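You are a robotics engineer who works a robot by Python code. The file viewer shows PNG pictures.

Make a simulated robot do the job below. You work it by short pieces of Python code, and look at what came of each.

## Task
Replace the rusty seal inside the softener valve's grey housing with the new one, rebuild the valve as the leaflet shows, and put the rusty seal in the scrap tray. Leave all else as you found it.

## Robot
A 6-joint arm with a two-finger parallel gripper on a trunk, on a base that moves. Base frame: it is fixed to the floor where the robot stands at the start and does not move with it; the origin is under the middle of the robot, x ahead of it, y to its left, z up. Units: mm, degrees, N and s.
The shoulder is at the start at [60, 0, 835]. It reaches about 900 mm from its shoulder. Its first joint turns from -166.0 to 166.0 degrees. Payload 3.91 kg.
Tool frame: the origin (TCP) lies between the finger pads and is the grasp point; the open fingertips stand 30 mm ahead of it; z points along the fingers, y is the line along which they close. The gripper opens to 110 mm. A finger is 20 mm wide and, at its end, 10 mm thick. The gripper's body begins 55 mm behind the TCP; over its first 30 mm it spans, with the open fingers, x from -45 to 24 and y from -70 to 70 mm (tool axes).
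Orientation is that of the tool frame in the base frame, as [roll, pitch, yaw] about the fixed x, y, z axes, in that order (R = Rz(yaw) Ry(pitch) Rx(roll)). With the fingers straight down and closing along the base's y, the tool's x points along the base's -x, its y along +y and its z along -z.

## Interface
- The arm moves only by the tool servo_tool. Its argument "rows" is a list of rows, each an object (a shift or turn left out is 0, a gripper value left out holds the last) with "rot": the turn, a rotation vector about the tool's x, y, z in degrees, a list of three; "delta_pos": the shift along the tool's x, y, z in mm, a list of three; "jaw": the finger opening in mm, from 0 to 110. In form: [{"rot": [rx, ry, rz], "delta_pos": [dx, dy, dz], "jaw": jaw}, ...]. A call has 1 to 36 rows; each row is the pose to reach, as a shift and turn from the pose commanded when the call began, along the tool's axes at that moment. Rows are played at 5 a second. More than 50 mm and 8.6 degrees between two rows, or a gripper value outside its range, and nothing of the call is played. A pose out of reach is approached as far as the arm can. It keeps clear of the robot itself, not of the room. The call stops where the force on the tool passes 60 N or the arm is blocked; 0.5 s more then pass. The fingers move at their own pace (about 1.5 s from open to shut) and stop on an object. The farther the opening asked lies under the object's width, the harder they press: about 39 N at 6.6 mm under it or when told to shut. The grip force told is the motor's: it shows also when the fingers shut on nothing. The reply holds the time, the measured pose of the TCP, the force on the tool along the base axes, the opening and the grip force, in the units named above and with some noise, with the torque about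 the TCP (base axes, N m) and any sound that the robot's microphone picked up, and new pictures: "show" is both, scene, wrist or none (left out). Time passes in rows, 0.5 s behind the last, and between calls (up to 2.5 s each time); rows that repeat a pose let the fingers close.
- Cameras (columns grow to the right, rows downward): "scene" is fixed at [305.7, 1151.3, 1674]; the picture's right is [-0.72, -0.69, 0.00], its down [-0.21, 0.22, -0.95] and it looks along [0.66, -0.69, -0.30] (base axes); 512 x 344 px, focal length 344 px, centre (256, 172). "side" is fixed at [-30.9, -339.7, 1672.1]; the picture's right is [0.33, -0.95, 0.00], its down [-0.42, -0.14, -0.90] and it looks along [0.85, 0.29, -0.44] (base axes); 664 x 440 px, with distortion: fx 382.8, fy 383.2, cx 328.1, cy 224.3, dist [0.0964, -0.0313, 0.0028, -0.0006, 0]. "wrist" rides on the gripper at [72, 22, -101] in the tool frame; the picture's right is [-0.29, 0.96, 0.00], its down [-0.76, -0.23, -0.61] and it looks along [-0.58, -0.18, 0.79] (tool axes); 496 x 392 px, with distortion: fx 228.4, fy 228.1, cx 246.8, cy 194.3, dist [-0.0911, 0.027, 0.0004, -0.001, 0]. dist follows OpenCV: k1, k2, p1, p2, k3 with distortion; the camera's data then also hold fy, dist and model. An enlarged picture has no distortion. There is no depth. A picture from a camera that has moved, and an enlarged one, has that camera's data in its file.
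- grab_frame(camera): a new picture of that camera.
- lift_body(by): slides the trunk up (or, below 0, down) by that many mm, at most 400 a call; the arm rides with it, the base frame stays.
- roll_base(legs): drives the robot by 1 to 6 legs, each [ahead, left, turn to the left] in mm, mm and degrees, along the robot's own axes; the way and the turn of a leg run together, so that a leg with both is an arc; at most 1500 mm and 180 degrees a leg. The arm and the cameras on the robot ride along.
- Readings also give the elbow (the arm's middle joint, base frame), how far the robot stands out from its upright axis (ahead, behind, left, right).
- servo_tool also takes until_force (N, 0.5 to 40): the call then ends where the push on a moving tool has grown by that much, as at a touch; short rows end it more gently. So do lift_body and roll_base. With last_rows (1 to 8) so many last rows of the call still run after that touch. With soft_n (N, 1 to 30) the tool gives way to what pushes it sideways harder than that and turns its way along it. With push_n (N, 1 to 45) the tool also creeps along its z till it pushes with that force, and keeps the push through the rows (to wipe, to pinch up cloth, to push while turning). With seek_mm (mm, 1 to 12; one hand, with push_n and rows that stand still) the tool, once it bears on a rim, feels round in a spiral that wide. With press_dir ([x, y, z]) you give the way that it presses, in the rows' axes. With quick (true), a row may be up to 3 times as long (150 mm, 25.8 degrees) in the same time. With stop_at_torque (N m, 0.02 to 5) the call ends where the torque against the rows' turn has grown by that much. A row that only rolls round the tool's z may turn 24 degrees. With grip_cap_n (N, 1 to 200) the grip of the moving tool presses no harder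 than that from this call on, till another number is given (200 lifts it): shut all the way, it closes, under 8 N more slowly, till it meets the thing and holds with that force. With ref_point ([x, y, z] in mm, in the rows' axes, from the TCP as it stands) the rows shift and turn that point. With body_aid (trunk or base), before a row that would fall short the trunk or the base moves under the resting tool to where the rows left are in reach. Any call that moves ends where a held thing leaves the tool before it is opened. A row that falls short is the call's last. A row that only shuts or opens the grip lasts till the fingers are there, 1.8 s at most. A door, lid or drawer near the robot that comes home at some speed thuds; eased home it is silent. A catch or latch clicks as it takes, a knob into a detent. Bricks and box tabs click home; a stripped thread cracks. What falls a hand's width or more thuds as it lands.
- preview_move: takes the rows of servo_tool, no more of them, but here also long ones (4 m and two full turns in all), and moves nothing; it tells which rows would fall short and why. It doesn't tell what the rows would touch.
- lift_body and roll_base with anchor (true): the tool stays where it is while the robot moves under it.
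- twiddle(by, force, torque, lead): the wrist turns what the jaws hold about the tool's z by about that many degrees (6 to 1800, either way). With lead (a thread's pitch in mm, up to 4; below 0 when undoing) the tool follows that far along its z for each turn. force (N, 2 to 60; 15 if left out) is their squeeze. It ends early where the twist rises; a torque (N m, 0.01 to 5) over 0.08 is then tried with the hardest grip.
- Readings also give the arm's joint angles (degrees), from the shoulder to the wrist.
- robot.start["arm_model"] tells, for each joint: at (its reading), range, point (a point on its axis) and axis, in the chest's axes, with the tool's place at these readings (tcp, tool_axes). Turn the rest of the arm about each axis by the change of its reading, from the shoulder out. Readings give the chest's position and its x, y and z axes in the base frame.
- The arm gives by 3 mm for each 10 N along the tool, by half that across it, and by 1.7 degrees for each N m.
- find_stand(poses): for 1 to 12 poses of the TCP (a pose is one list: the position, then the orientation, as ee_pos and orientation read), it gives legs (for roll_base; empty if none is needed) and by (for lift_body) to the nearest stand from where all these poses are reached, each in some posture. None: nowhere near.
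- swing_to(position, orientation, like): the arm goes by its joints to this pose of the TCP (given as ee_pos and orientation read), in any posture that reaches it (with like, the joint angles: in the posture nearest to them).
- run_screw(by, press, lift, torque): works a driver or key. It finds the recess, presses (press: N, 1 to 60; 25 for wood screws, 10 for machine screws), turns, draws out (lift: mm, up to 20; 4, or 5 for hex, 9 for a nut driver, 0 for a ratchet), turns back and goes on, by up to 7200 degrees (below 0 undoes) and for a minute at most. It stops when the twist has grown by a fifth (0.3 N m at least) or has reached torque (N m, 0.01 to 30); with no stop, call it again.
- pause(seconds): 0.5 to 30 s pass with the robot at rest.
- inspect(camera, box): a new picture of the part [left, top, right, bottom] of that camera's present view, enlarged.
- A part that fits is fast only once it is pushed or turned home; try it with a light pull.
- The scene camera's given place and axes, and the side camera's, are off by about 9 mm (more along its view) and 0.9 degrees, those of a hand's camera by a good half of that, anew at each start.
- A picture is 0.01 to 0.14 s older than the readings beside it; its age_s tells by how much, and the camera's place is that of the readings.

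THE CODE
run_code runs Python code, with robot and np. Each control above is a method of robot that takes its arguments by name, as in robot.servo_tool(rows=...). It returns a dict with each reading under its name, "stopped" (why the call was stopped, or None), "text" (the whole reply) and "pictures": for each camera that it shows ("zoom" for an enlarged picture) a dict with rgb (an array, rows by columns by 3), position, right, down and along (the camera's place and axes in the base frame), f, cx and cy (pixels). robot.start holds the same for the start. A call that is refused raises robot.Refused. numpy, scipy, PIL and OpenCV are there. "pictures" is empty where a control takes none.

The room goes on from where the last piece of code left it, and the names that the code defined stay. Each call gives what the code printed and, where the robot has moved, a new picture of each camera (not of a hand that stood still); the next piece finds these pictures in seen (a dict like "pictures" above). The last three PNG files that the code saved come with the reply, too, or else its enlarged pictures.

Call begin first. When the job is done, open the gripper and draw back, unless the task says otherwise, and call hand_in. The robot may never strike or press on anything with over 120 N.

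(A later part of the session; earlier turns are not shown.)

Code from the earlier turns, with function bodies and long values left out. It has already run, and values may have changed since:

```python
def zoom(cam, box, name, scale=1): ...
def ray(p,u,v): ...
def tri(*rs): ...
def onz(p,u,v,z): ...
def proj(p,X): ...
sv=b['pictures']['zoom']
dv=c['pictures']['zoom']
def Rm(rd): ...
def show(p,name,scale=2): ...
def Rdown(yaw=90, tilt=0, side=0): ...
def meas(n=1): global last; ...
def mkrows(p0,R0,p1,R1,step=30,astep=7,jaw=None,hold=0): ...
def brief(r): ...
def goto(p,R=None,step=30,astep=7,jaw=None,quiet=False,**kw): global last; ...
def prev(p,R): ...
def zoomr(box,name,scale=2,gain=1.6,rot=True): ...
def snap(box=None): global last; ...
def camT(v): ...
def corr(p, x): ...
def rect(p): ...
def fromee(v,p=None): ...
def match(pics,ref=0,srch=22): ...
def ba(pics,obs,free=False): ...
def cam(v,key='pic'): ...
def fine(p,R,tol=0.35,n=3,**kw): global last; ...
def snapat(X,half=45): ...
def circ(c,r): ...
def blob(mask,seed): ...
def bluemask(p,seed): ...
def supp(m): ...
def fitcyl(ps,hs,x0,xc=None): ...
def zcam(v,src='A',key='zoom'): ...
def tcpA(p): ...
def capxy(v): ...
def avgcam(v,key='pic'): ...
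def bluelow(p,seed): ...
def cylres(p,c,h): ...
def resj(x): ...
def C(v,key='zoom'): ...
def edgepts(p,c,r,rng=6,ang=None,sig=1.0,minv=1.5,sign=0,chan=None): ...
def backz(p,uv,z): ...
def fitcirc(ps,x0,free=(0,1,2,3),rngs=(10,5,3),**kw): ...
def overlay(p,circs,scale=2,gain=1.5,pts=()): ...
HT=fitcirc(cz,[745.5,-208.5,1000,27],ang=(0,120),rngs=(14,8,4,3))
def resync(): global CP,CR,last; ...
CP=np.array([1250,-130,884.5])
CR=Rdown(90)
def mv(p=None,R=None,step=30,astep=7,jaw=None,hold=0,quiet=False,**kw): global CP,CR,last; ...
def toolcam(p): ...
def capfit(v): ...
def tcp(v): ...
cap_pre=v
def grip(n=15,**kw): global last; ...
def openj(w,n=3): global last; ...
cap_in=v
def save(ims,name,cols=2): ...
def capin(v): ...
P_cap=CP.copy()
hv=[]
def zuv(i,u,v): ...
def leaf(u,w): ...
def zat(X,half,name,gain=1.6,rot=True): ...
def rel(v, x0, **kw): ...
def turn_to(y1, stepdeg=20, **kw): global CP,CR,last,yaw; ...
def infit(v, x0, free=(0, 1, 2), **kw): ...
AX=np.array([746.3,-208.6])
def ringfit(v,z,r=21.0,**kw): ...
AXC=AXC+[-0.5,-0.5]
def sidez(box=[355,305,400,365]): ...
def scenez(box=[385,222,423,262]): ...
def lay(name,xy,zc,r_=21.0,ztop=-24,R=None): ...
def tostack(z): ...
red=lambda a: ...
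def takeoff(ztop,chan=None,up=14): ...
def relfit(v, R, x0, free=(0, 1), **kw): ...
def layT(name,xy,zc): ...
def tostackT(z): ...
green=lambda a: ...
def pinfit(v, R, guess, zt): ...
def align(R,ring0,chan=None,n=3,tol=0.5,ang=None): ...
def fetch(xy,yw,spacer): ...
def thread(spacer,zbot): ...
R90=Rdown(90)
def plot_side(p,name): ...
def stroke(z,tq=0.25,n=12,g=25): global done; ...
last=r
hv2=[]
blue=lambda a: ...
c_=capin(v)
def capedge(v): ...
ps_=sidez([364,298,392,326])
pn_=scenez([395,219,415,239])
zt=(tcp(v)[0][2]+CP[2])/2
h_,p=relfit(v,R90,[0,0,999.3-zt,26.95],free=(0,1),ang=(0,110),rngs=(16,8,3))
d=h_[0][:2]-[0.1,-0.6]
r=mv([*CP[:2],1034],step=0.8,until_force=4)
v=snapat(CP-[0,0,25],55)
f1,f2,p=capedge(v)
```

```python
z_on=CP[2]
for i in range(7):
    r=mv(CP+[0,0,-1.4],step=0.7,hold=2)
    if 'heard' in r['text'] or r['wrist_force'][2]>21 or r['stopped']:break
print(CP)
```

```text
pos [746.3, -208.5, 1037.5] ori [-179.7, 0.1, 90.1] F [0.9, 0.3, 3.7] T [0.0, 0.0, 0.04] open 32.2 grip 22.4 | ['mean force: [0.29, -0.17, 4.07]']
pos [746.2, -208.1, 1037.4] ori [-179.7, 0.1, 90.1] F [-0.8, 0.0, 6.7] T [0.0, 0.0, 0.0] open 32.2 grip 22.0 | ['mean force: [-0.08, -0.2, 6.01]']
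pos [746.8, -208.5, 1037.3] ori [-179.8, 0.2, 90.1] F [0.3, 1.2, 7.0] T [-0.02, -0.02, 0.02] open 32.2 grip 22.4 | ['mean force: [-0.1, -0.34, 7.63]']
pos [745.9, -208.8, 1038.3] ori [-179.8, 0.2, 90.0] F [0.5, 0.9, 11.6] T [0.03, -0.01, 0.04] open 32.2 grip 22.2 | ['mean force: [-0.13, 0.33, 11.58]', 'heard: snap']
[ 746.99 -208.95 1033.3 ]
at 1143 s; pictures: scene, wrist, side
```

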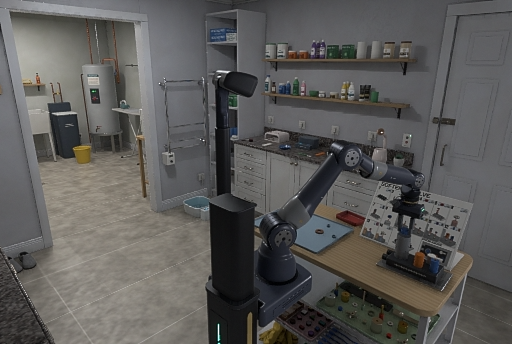

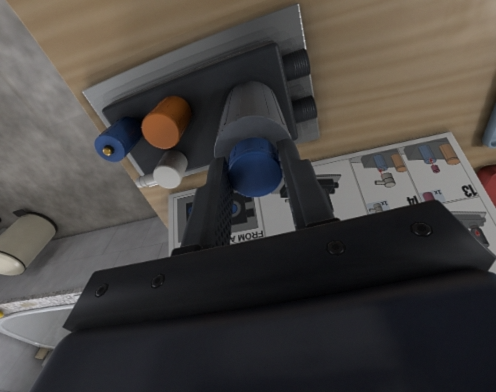

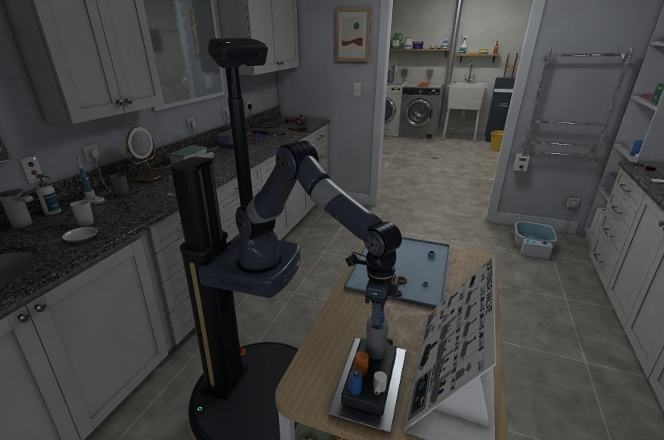

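```python
r=mv([*CP[:2],1038.2],step=1,hold=2)
for i in range(4):
    r=mv(CP+[0,0,0.9],step=0.5,hold=2)
    fz=r['mean force'][2] if 'mean force' in r else r['wrist_force'][2]
    if fz<-2.5 or 'heard' in r['text']:break
r=mv([*CP[:2],1038.2],step=1,hold=2)
openj(60);mv([*CP[:2],1090],step=12,quiet=True)
v=snapat([*AX,1012],55);print(capfit(v))
mv([900,-150,1100],quiet=True)
save([overlay(sv,[]),overlay(scenez([370,215,460,295]),[]),overlay(dv,[]),overlay(sidez([320,300,430,435]),[])],'a')
```

```text
pos [745.5, -208.5, 1038.7] ori [-179.9, 0.2, 90.1] F [0.5, -1.5, 1.8] T [-0.09, -0.02, -0.02] open 32.2 grip 22.0 | ['mean force: [-0.18, -0.38, 1.63]']
pos [745.9, -208.7, 1038.7] ori [-179.7, 0.0, 90.0] F [-0.6, 0.1, -1.0] T [0.02, -0.01, 0.05] open 32.2 grip 22.2 | ['mean force: [-0.1, 0.09, -0.15]']
pos [746.1, -208.9, 1039.6] ori [-179.8, 0.0, 90.1] F [0.1, -0.6, -0.6] T [0.01, -0.03, 0.02] open 32.2 grip 22.2 | ['mean force: [0.68, -0.24, -0.65]']
pos [746.1, -208.9, 1039.6] ori [-179.8, 0.0, 90.1] F [0.7, -0.1, -0.9] T [0.0, -0.04, -0.02] open 32.2 grip 22.2 | ['mean force: [0.23, -0.27, -0.71]']
pos [746.3, -209.1, 1039.7] ori [-179.7, -0.1, 90.1] F [-0.5, 1.1, -3.6] T [-0.01, 0.05, 0.0] open 32.2 grip 22.2 | ['mean force: [-0.4, 0.91, -3.46]']
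pos [747.2, -209.0, 1038.5] ori [-179.6, -0.1, 90.0] F [-1.0, 1.4, 2.7] T [0.03, 0.09, 0.03] open 32.2 grip 22.2 | ['mean force: [-0.64, 0.54, 2.32]']
pos [746.4, -208.1, 1038.6] ori [179.9, 0.1, 90.0] F [-0.5, -0.1, 0.0] T [0.01, -0.03, 0.0] open 60.3 grip 0.1 | ['mean force: [-0.25, 0.05, 0.32]']
(array([ 746.92, -209.18, 1025.4 ]), array([ 746.84, -209.55]))
at 1154 s; pictures: scene, wrist, side, a.png
```

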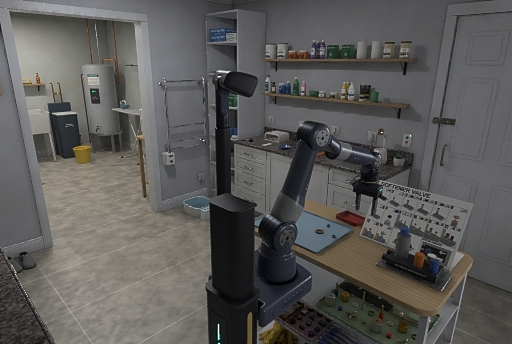

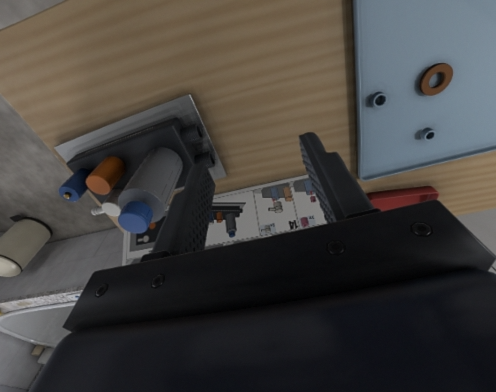

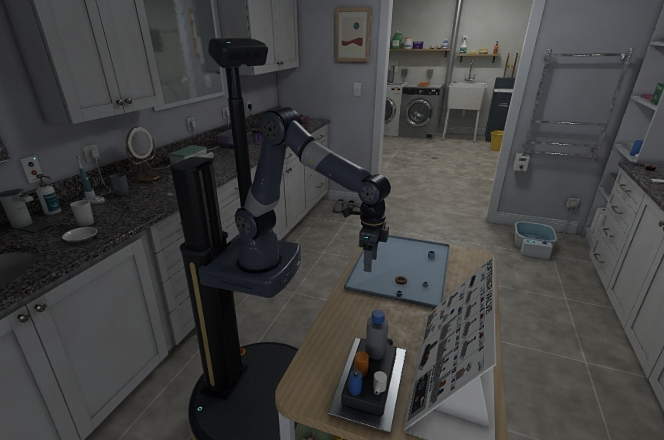

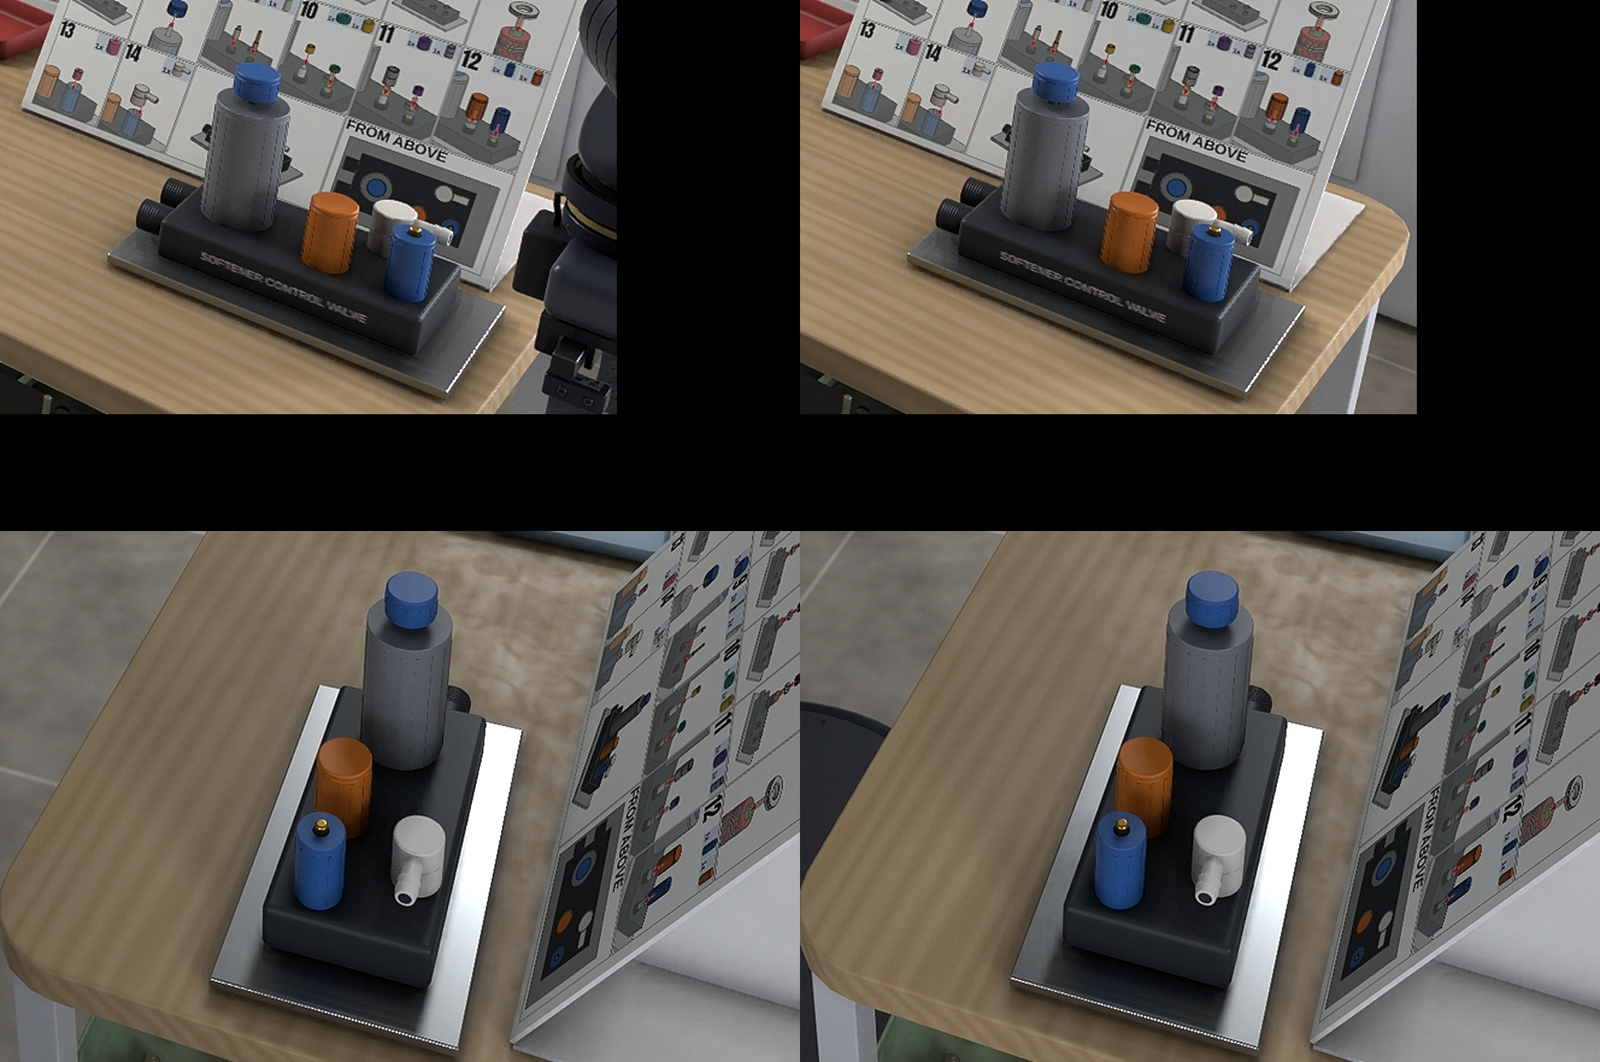

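```python
RP=Rdown(90,25)
mv([1130,-330,1020],RP,jaw=70)
sa=snapat([1130,-440,865],70)
mv([1180,-390,1000],Rdown(75,15))
sb=snapat([1130,-440,865],70)
save([overlay(C(sa),[],gain=1.3),overlay(C(sb),[],gain=1.3)],'a')
```

```text
pos [1127.4, -331.6, 1018.7] ori [-180.0, 24.9, 90.1] F [0.3, -0.6, 0.4] T [-0.02, 0.04, -0.01] open 70.3 grip 0.0 | []
pos [1178.7, -388.6, 999.9] ori [-179.7, 14.8, 74.8] F [-1.2, -0.2, -0.1] T [0.05, 0.0, 0.01] open 70.3 grip 0.0 | []
at 1160 s; pictures: scene, wrist, side, a.png
```

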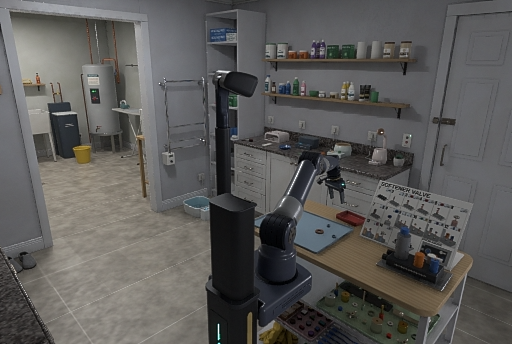

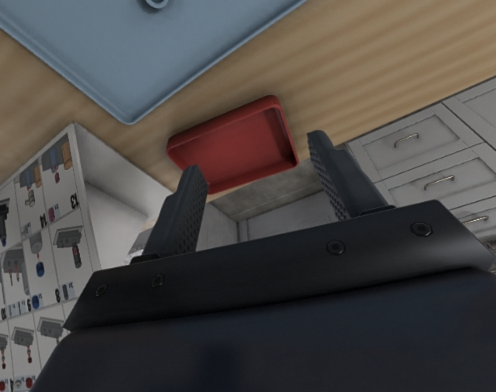

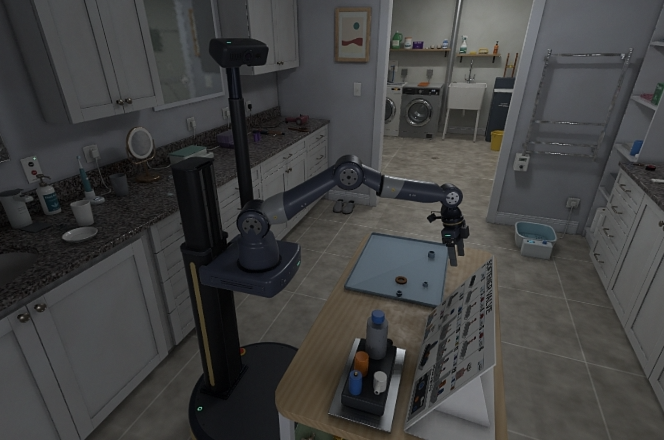

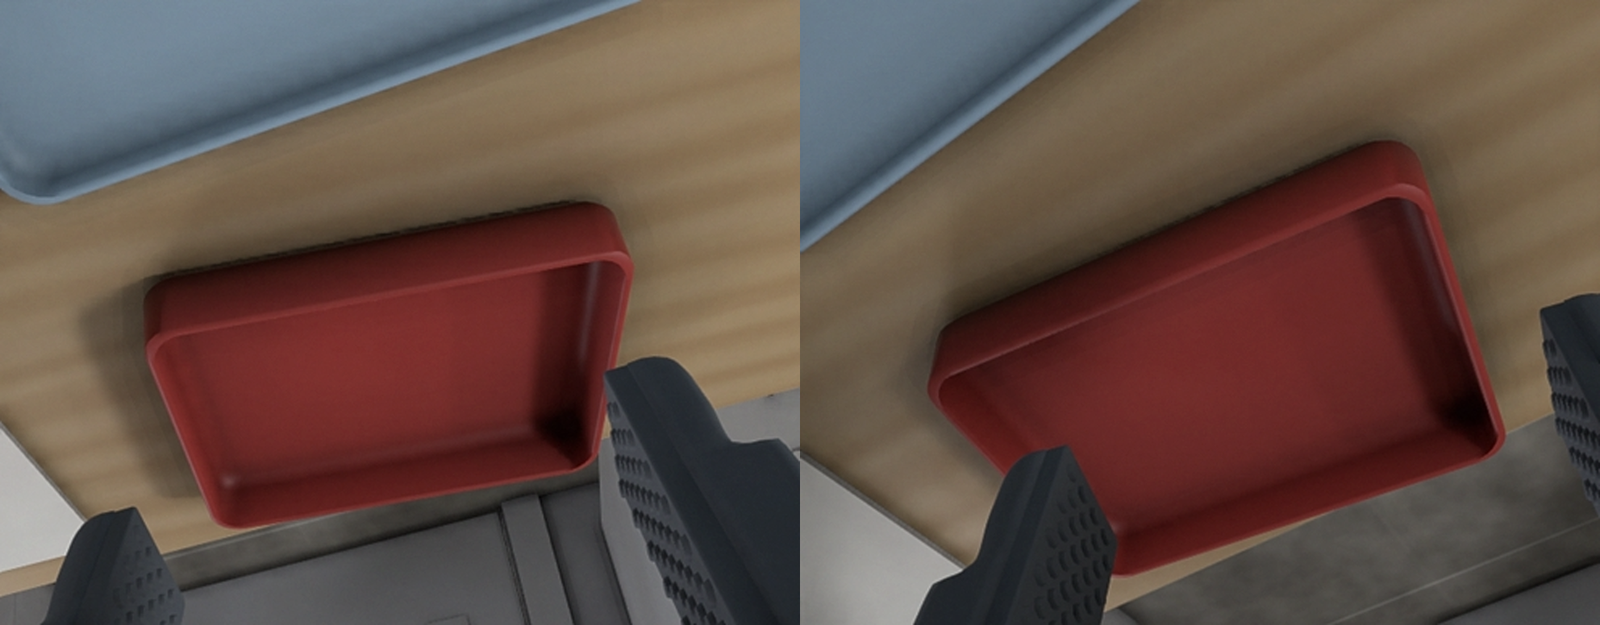

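```python
cs_=[tri(ray(C(sa),*zuv(0,*a_)),ray(C(sb),*zuv(1,*b2))) for a_,b2 in (((150,342),(931,388)),((628,258),(1417,188)),((592,462),(1501,447)))]
print(cs_);SC=(cs_[0][0]+cs_[2][0])/2;print(SC)
off=np.array([0,-5.5]);T=np.array([1160.7,-215.3])-off
mv([*T,1000],RP,jaw=54,quiet=True);mv([*T,899],step=12,until_force=3)
v=snapat(CP+[*off,-35],50);f_,p=relfit(v,RP,[*off,862.3-tcp(v)[0][2],21],free=(0,1),rngs=(25,10,4),sign=-1,chan=red,ang=(60,180));print(f_,tcp(v)[0])
save([overlay(p,[f_[0]])],'a')
print(robot.preview_move(rows=mkrows(CP,CR,[SC[0],SC[1]+5.5,886],RP))['text'],robot.preview_move(rows=mkrows(CP,CR,[SC[0],SC[1]+5.5,960],RP))['text'])
```

```text
[(array([1062.36, -410.02,  871.73]), [0.3, 0.3]), (array([1195.8 , -432.08,  873.01]), [0.5, 0.5]), (array([1180.58, -521.13,  874.72]), [0.0, 0.0])]
[1121.47 -465.57  873.22]
pos [1159.5, -207.7, 898.5] ori [-180.0, 24.9, 89.9] F [0.0, -0.2, -0.1] T [-0.02, 0.06, -0.02] open 53.7 grip 0.0 | []
(array([  1.41,  -8.01, -36.63,  21.  ]), 0.0661417648167486, 109) [1158.75 -207.58  898.93]
every row is in reach every row is in reach
at 1167 s; pictures: scene, wrist, side, a.png
```

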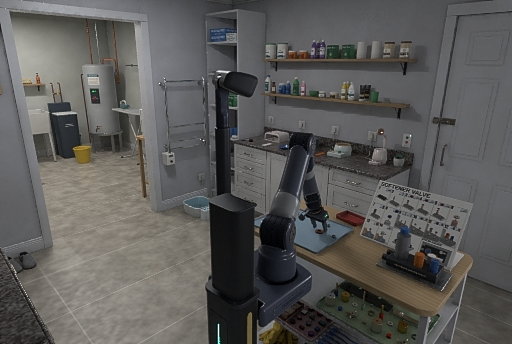

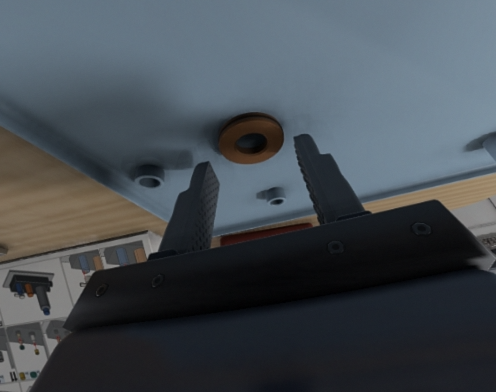

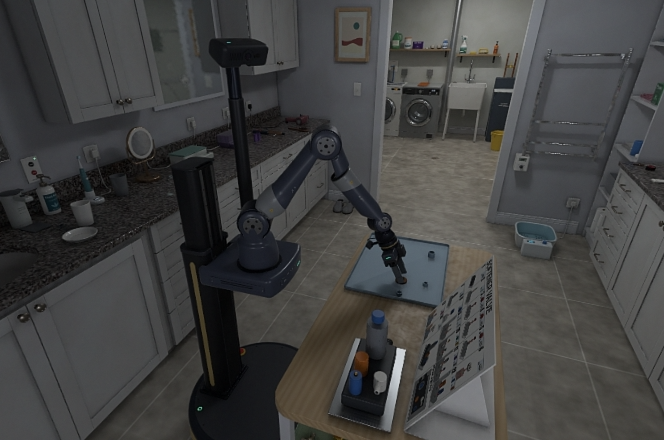

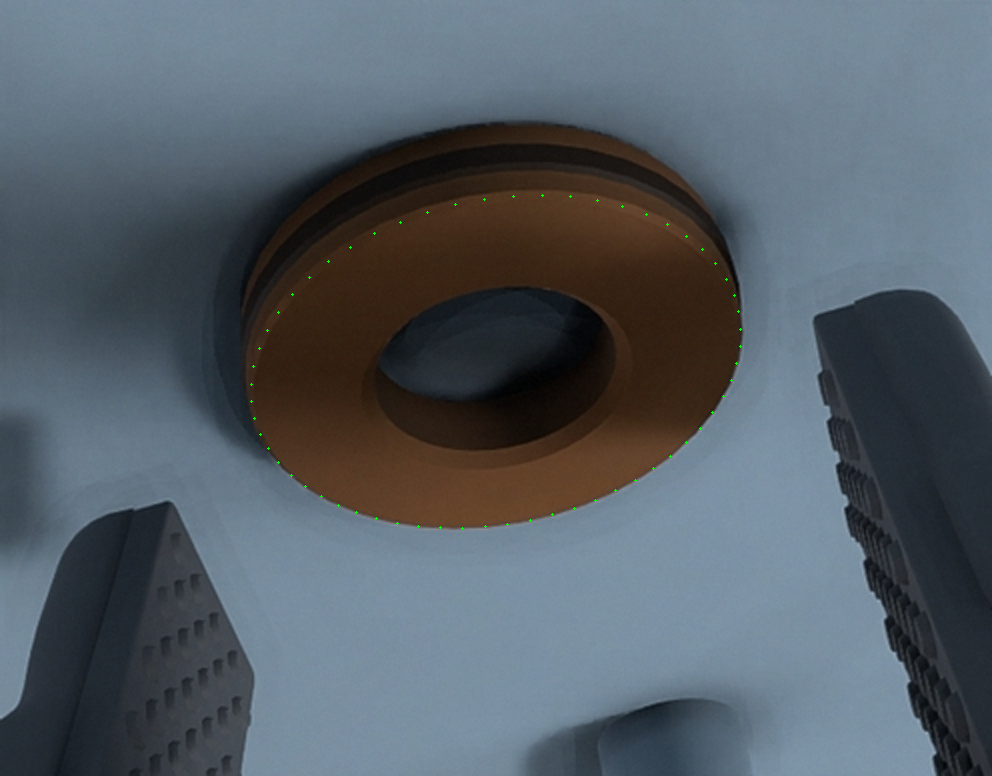

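```python
mv(CP+[1.2,-1.8,-11.6],step=1.5,until_force=2.5)
if last['stopped']: mv(CP+[0,0,1.2],quiet=True)
mv(jaw=47,hold=2,quiet=True);grip(14)
mv(CP+[0,0,15],step=3,quiet=True);mv([*CP[:2],960],quiet=True)
RS=Rdown(84,25);mv([1123,-458,950],RS,step=20)
mv([1123,-458,900],step=6,until_force=3)
if not last['stopped']: r=mv([1123,-458,878],step=1.2,until_force=2.5)
v=snapat(CP+[0,-5,-25],80)
save([overlay(C(v),[]),overlay(scenez([325,195,380,235]),[])],'a')
```

```text
pos [1161.1, -210.9, 887.8] ori [-180.0, 24.9, 90.0] F [-0.7, -1.0, -0.1] T [0.0, 0.03, 0.01] open 53.7 grip 0.1 | []
pos [1160.9, -210.5, 888.2] ori [179.9, 25.1, 89.9] F [0.0, 0.9, 1.4] T [0.02, 0.03, 0.01] open 41.8 grip 11.4 | ['mean force: [-0.42, 0.03, 2.06]']
pos [1120.8, -457.0, 950.3] ori [-179.9, 25.0, 84.1] F [0.4, -0.1, -0.4] T [-0.01, -0.03, 0.05] open 41.8 grip 11.3 | []
pos [1120.6, -455.8, 899.1] ori [-179.9, 25.1, 83.9] F [0.4, 0.9, -0.1] T [-0.03, 0.02, -0.02] open 41.8 grip 11.1 | []
pos [1121.4, -457.4, 887.3] ori [-179.9, 25.1, 83.9] F [0.1, 0.5, 0.7] T [0.03, 0.0, 0.0] open 41.8 grip 11.1 | ["stopped in row 13: the force on the tool changed by as much as was asked; the commanded pose now lies on the row's line, as far along as the tool got"]
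at 1183 s; pictures: scene, wrist, side, a.png
```

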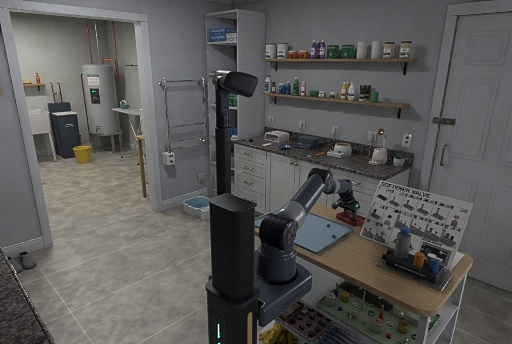

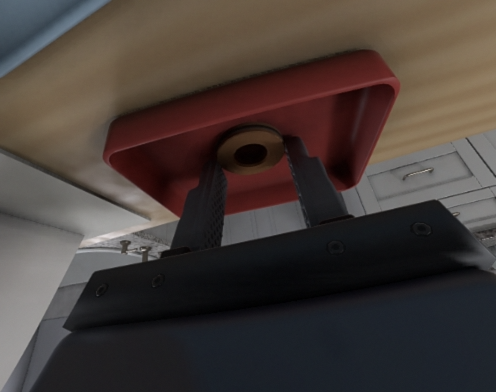

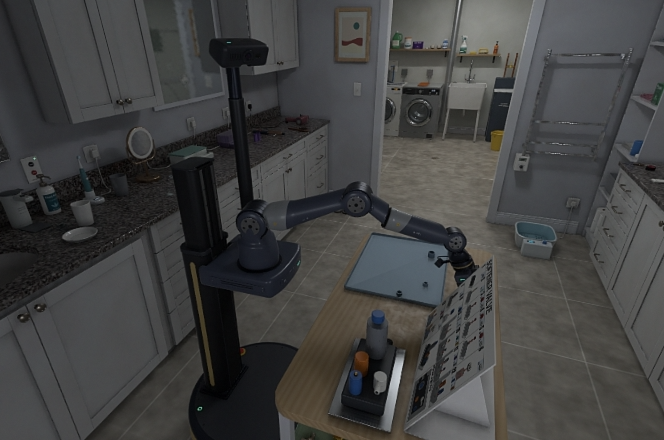

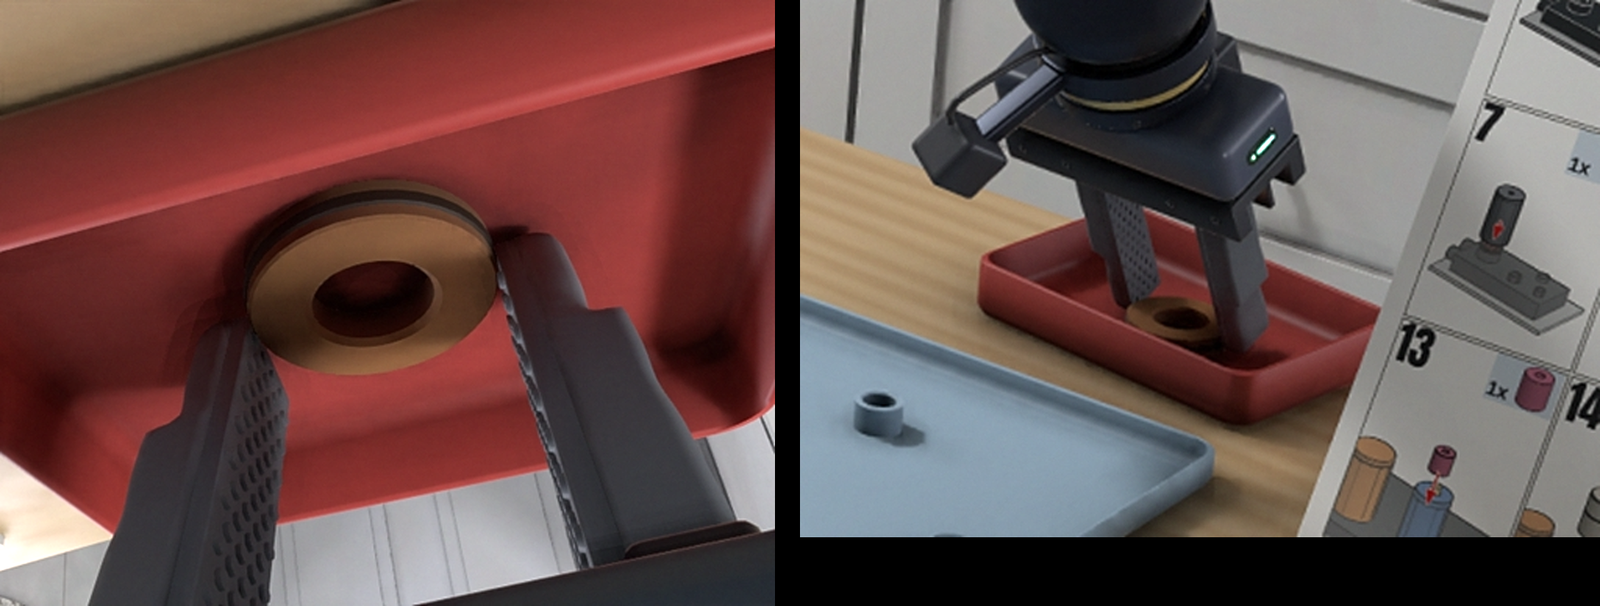

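```python
openj(56);mv(CP+[0,15,80],step=10,until_force=4,quiet=True)
mv([1130,-250,1080],R90,quiet=True,jaw=110)
mv([1080,-80,1250],quiet=True,hold=3)
r=robot.pause(seconds=2);brief(r)
fs=scenez([240,170,490,325]);fd=sidez([300,220,520,440]);fw=robot.inspect(camera='wrist',box=[60,20,420,260])['pictures']['zoom']
save([overlay(fs,[],gain=1.3),overlay(fd,[],gain=1.3),overlay(fw,[],gain=1.3),overlay(scenez([325,195,380,235]),[])],'a')
```

```text
pos [1121.9, -457.3, 887.2] ori [-180.0, 24.9, 84.0] F [0.2, 0.0, -0.3] T [0.0, 0.01, -0.02] open 56.2 grip 0.1 | ['mean force: [0.16, 0.0, 0.12]']
pos [1079.9, -76.8, 1248.7] ori [-180.0, -0.1, 90.0] F [-0.1, 0.0, -1.1] T [0.03, 0.01, 0.0] open 109.8 grip 0.1 | ['mean force: [-0.04, -0.03, -0.21]']
at 1195 s; pictures: scene, wrist, side, a.png
```

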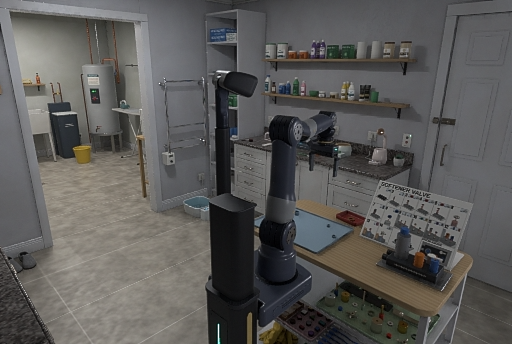

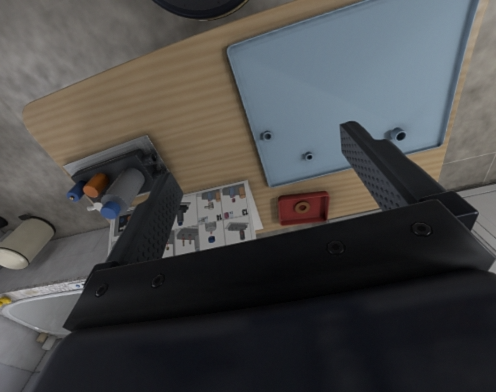

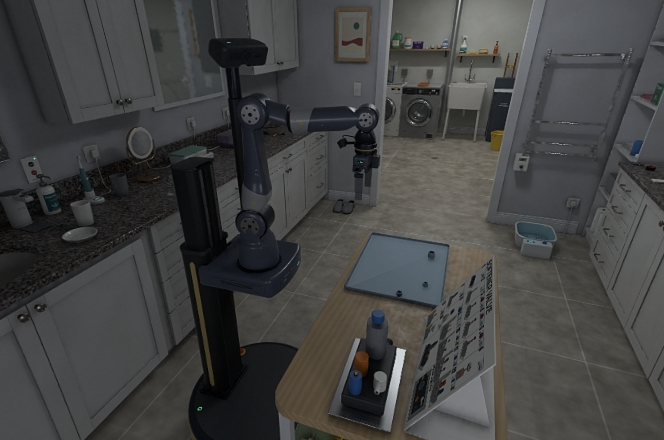

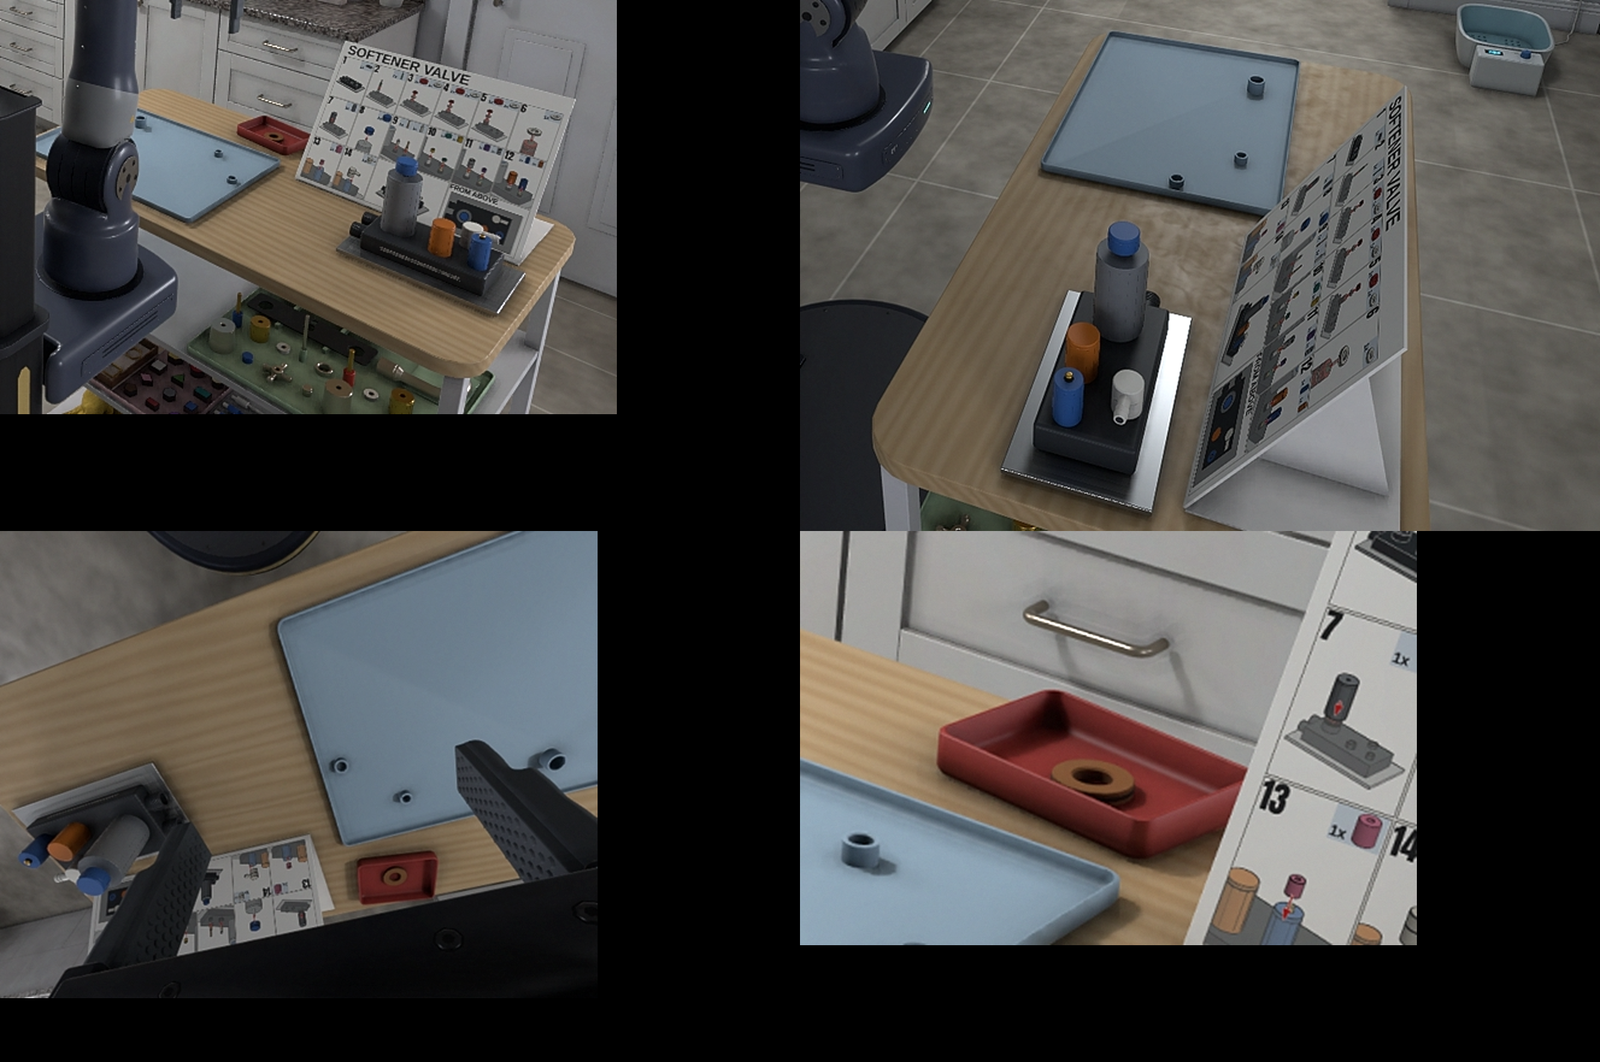

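Request:
hand_in()

```text
Handed in.
```

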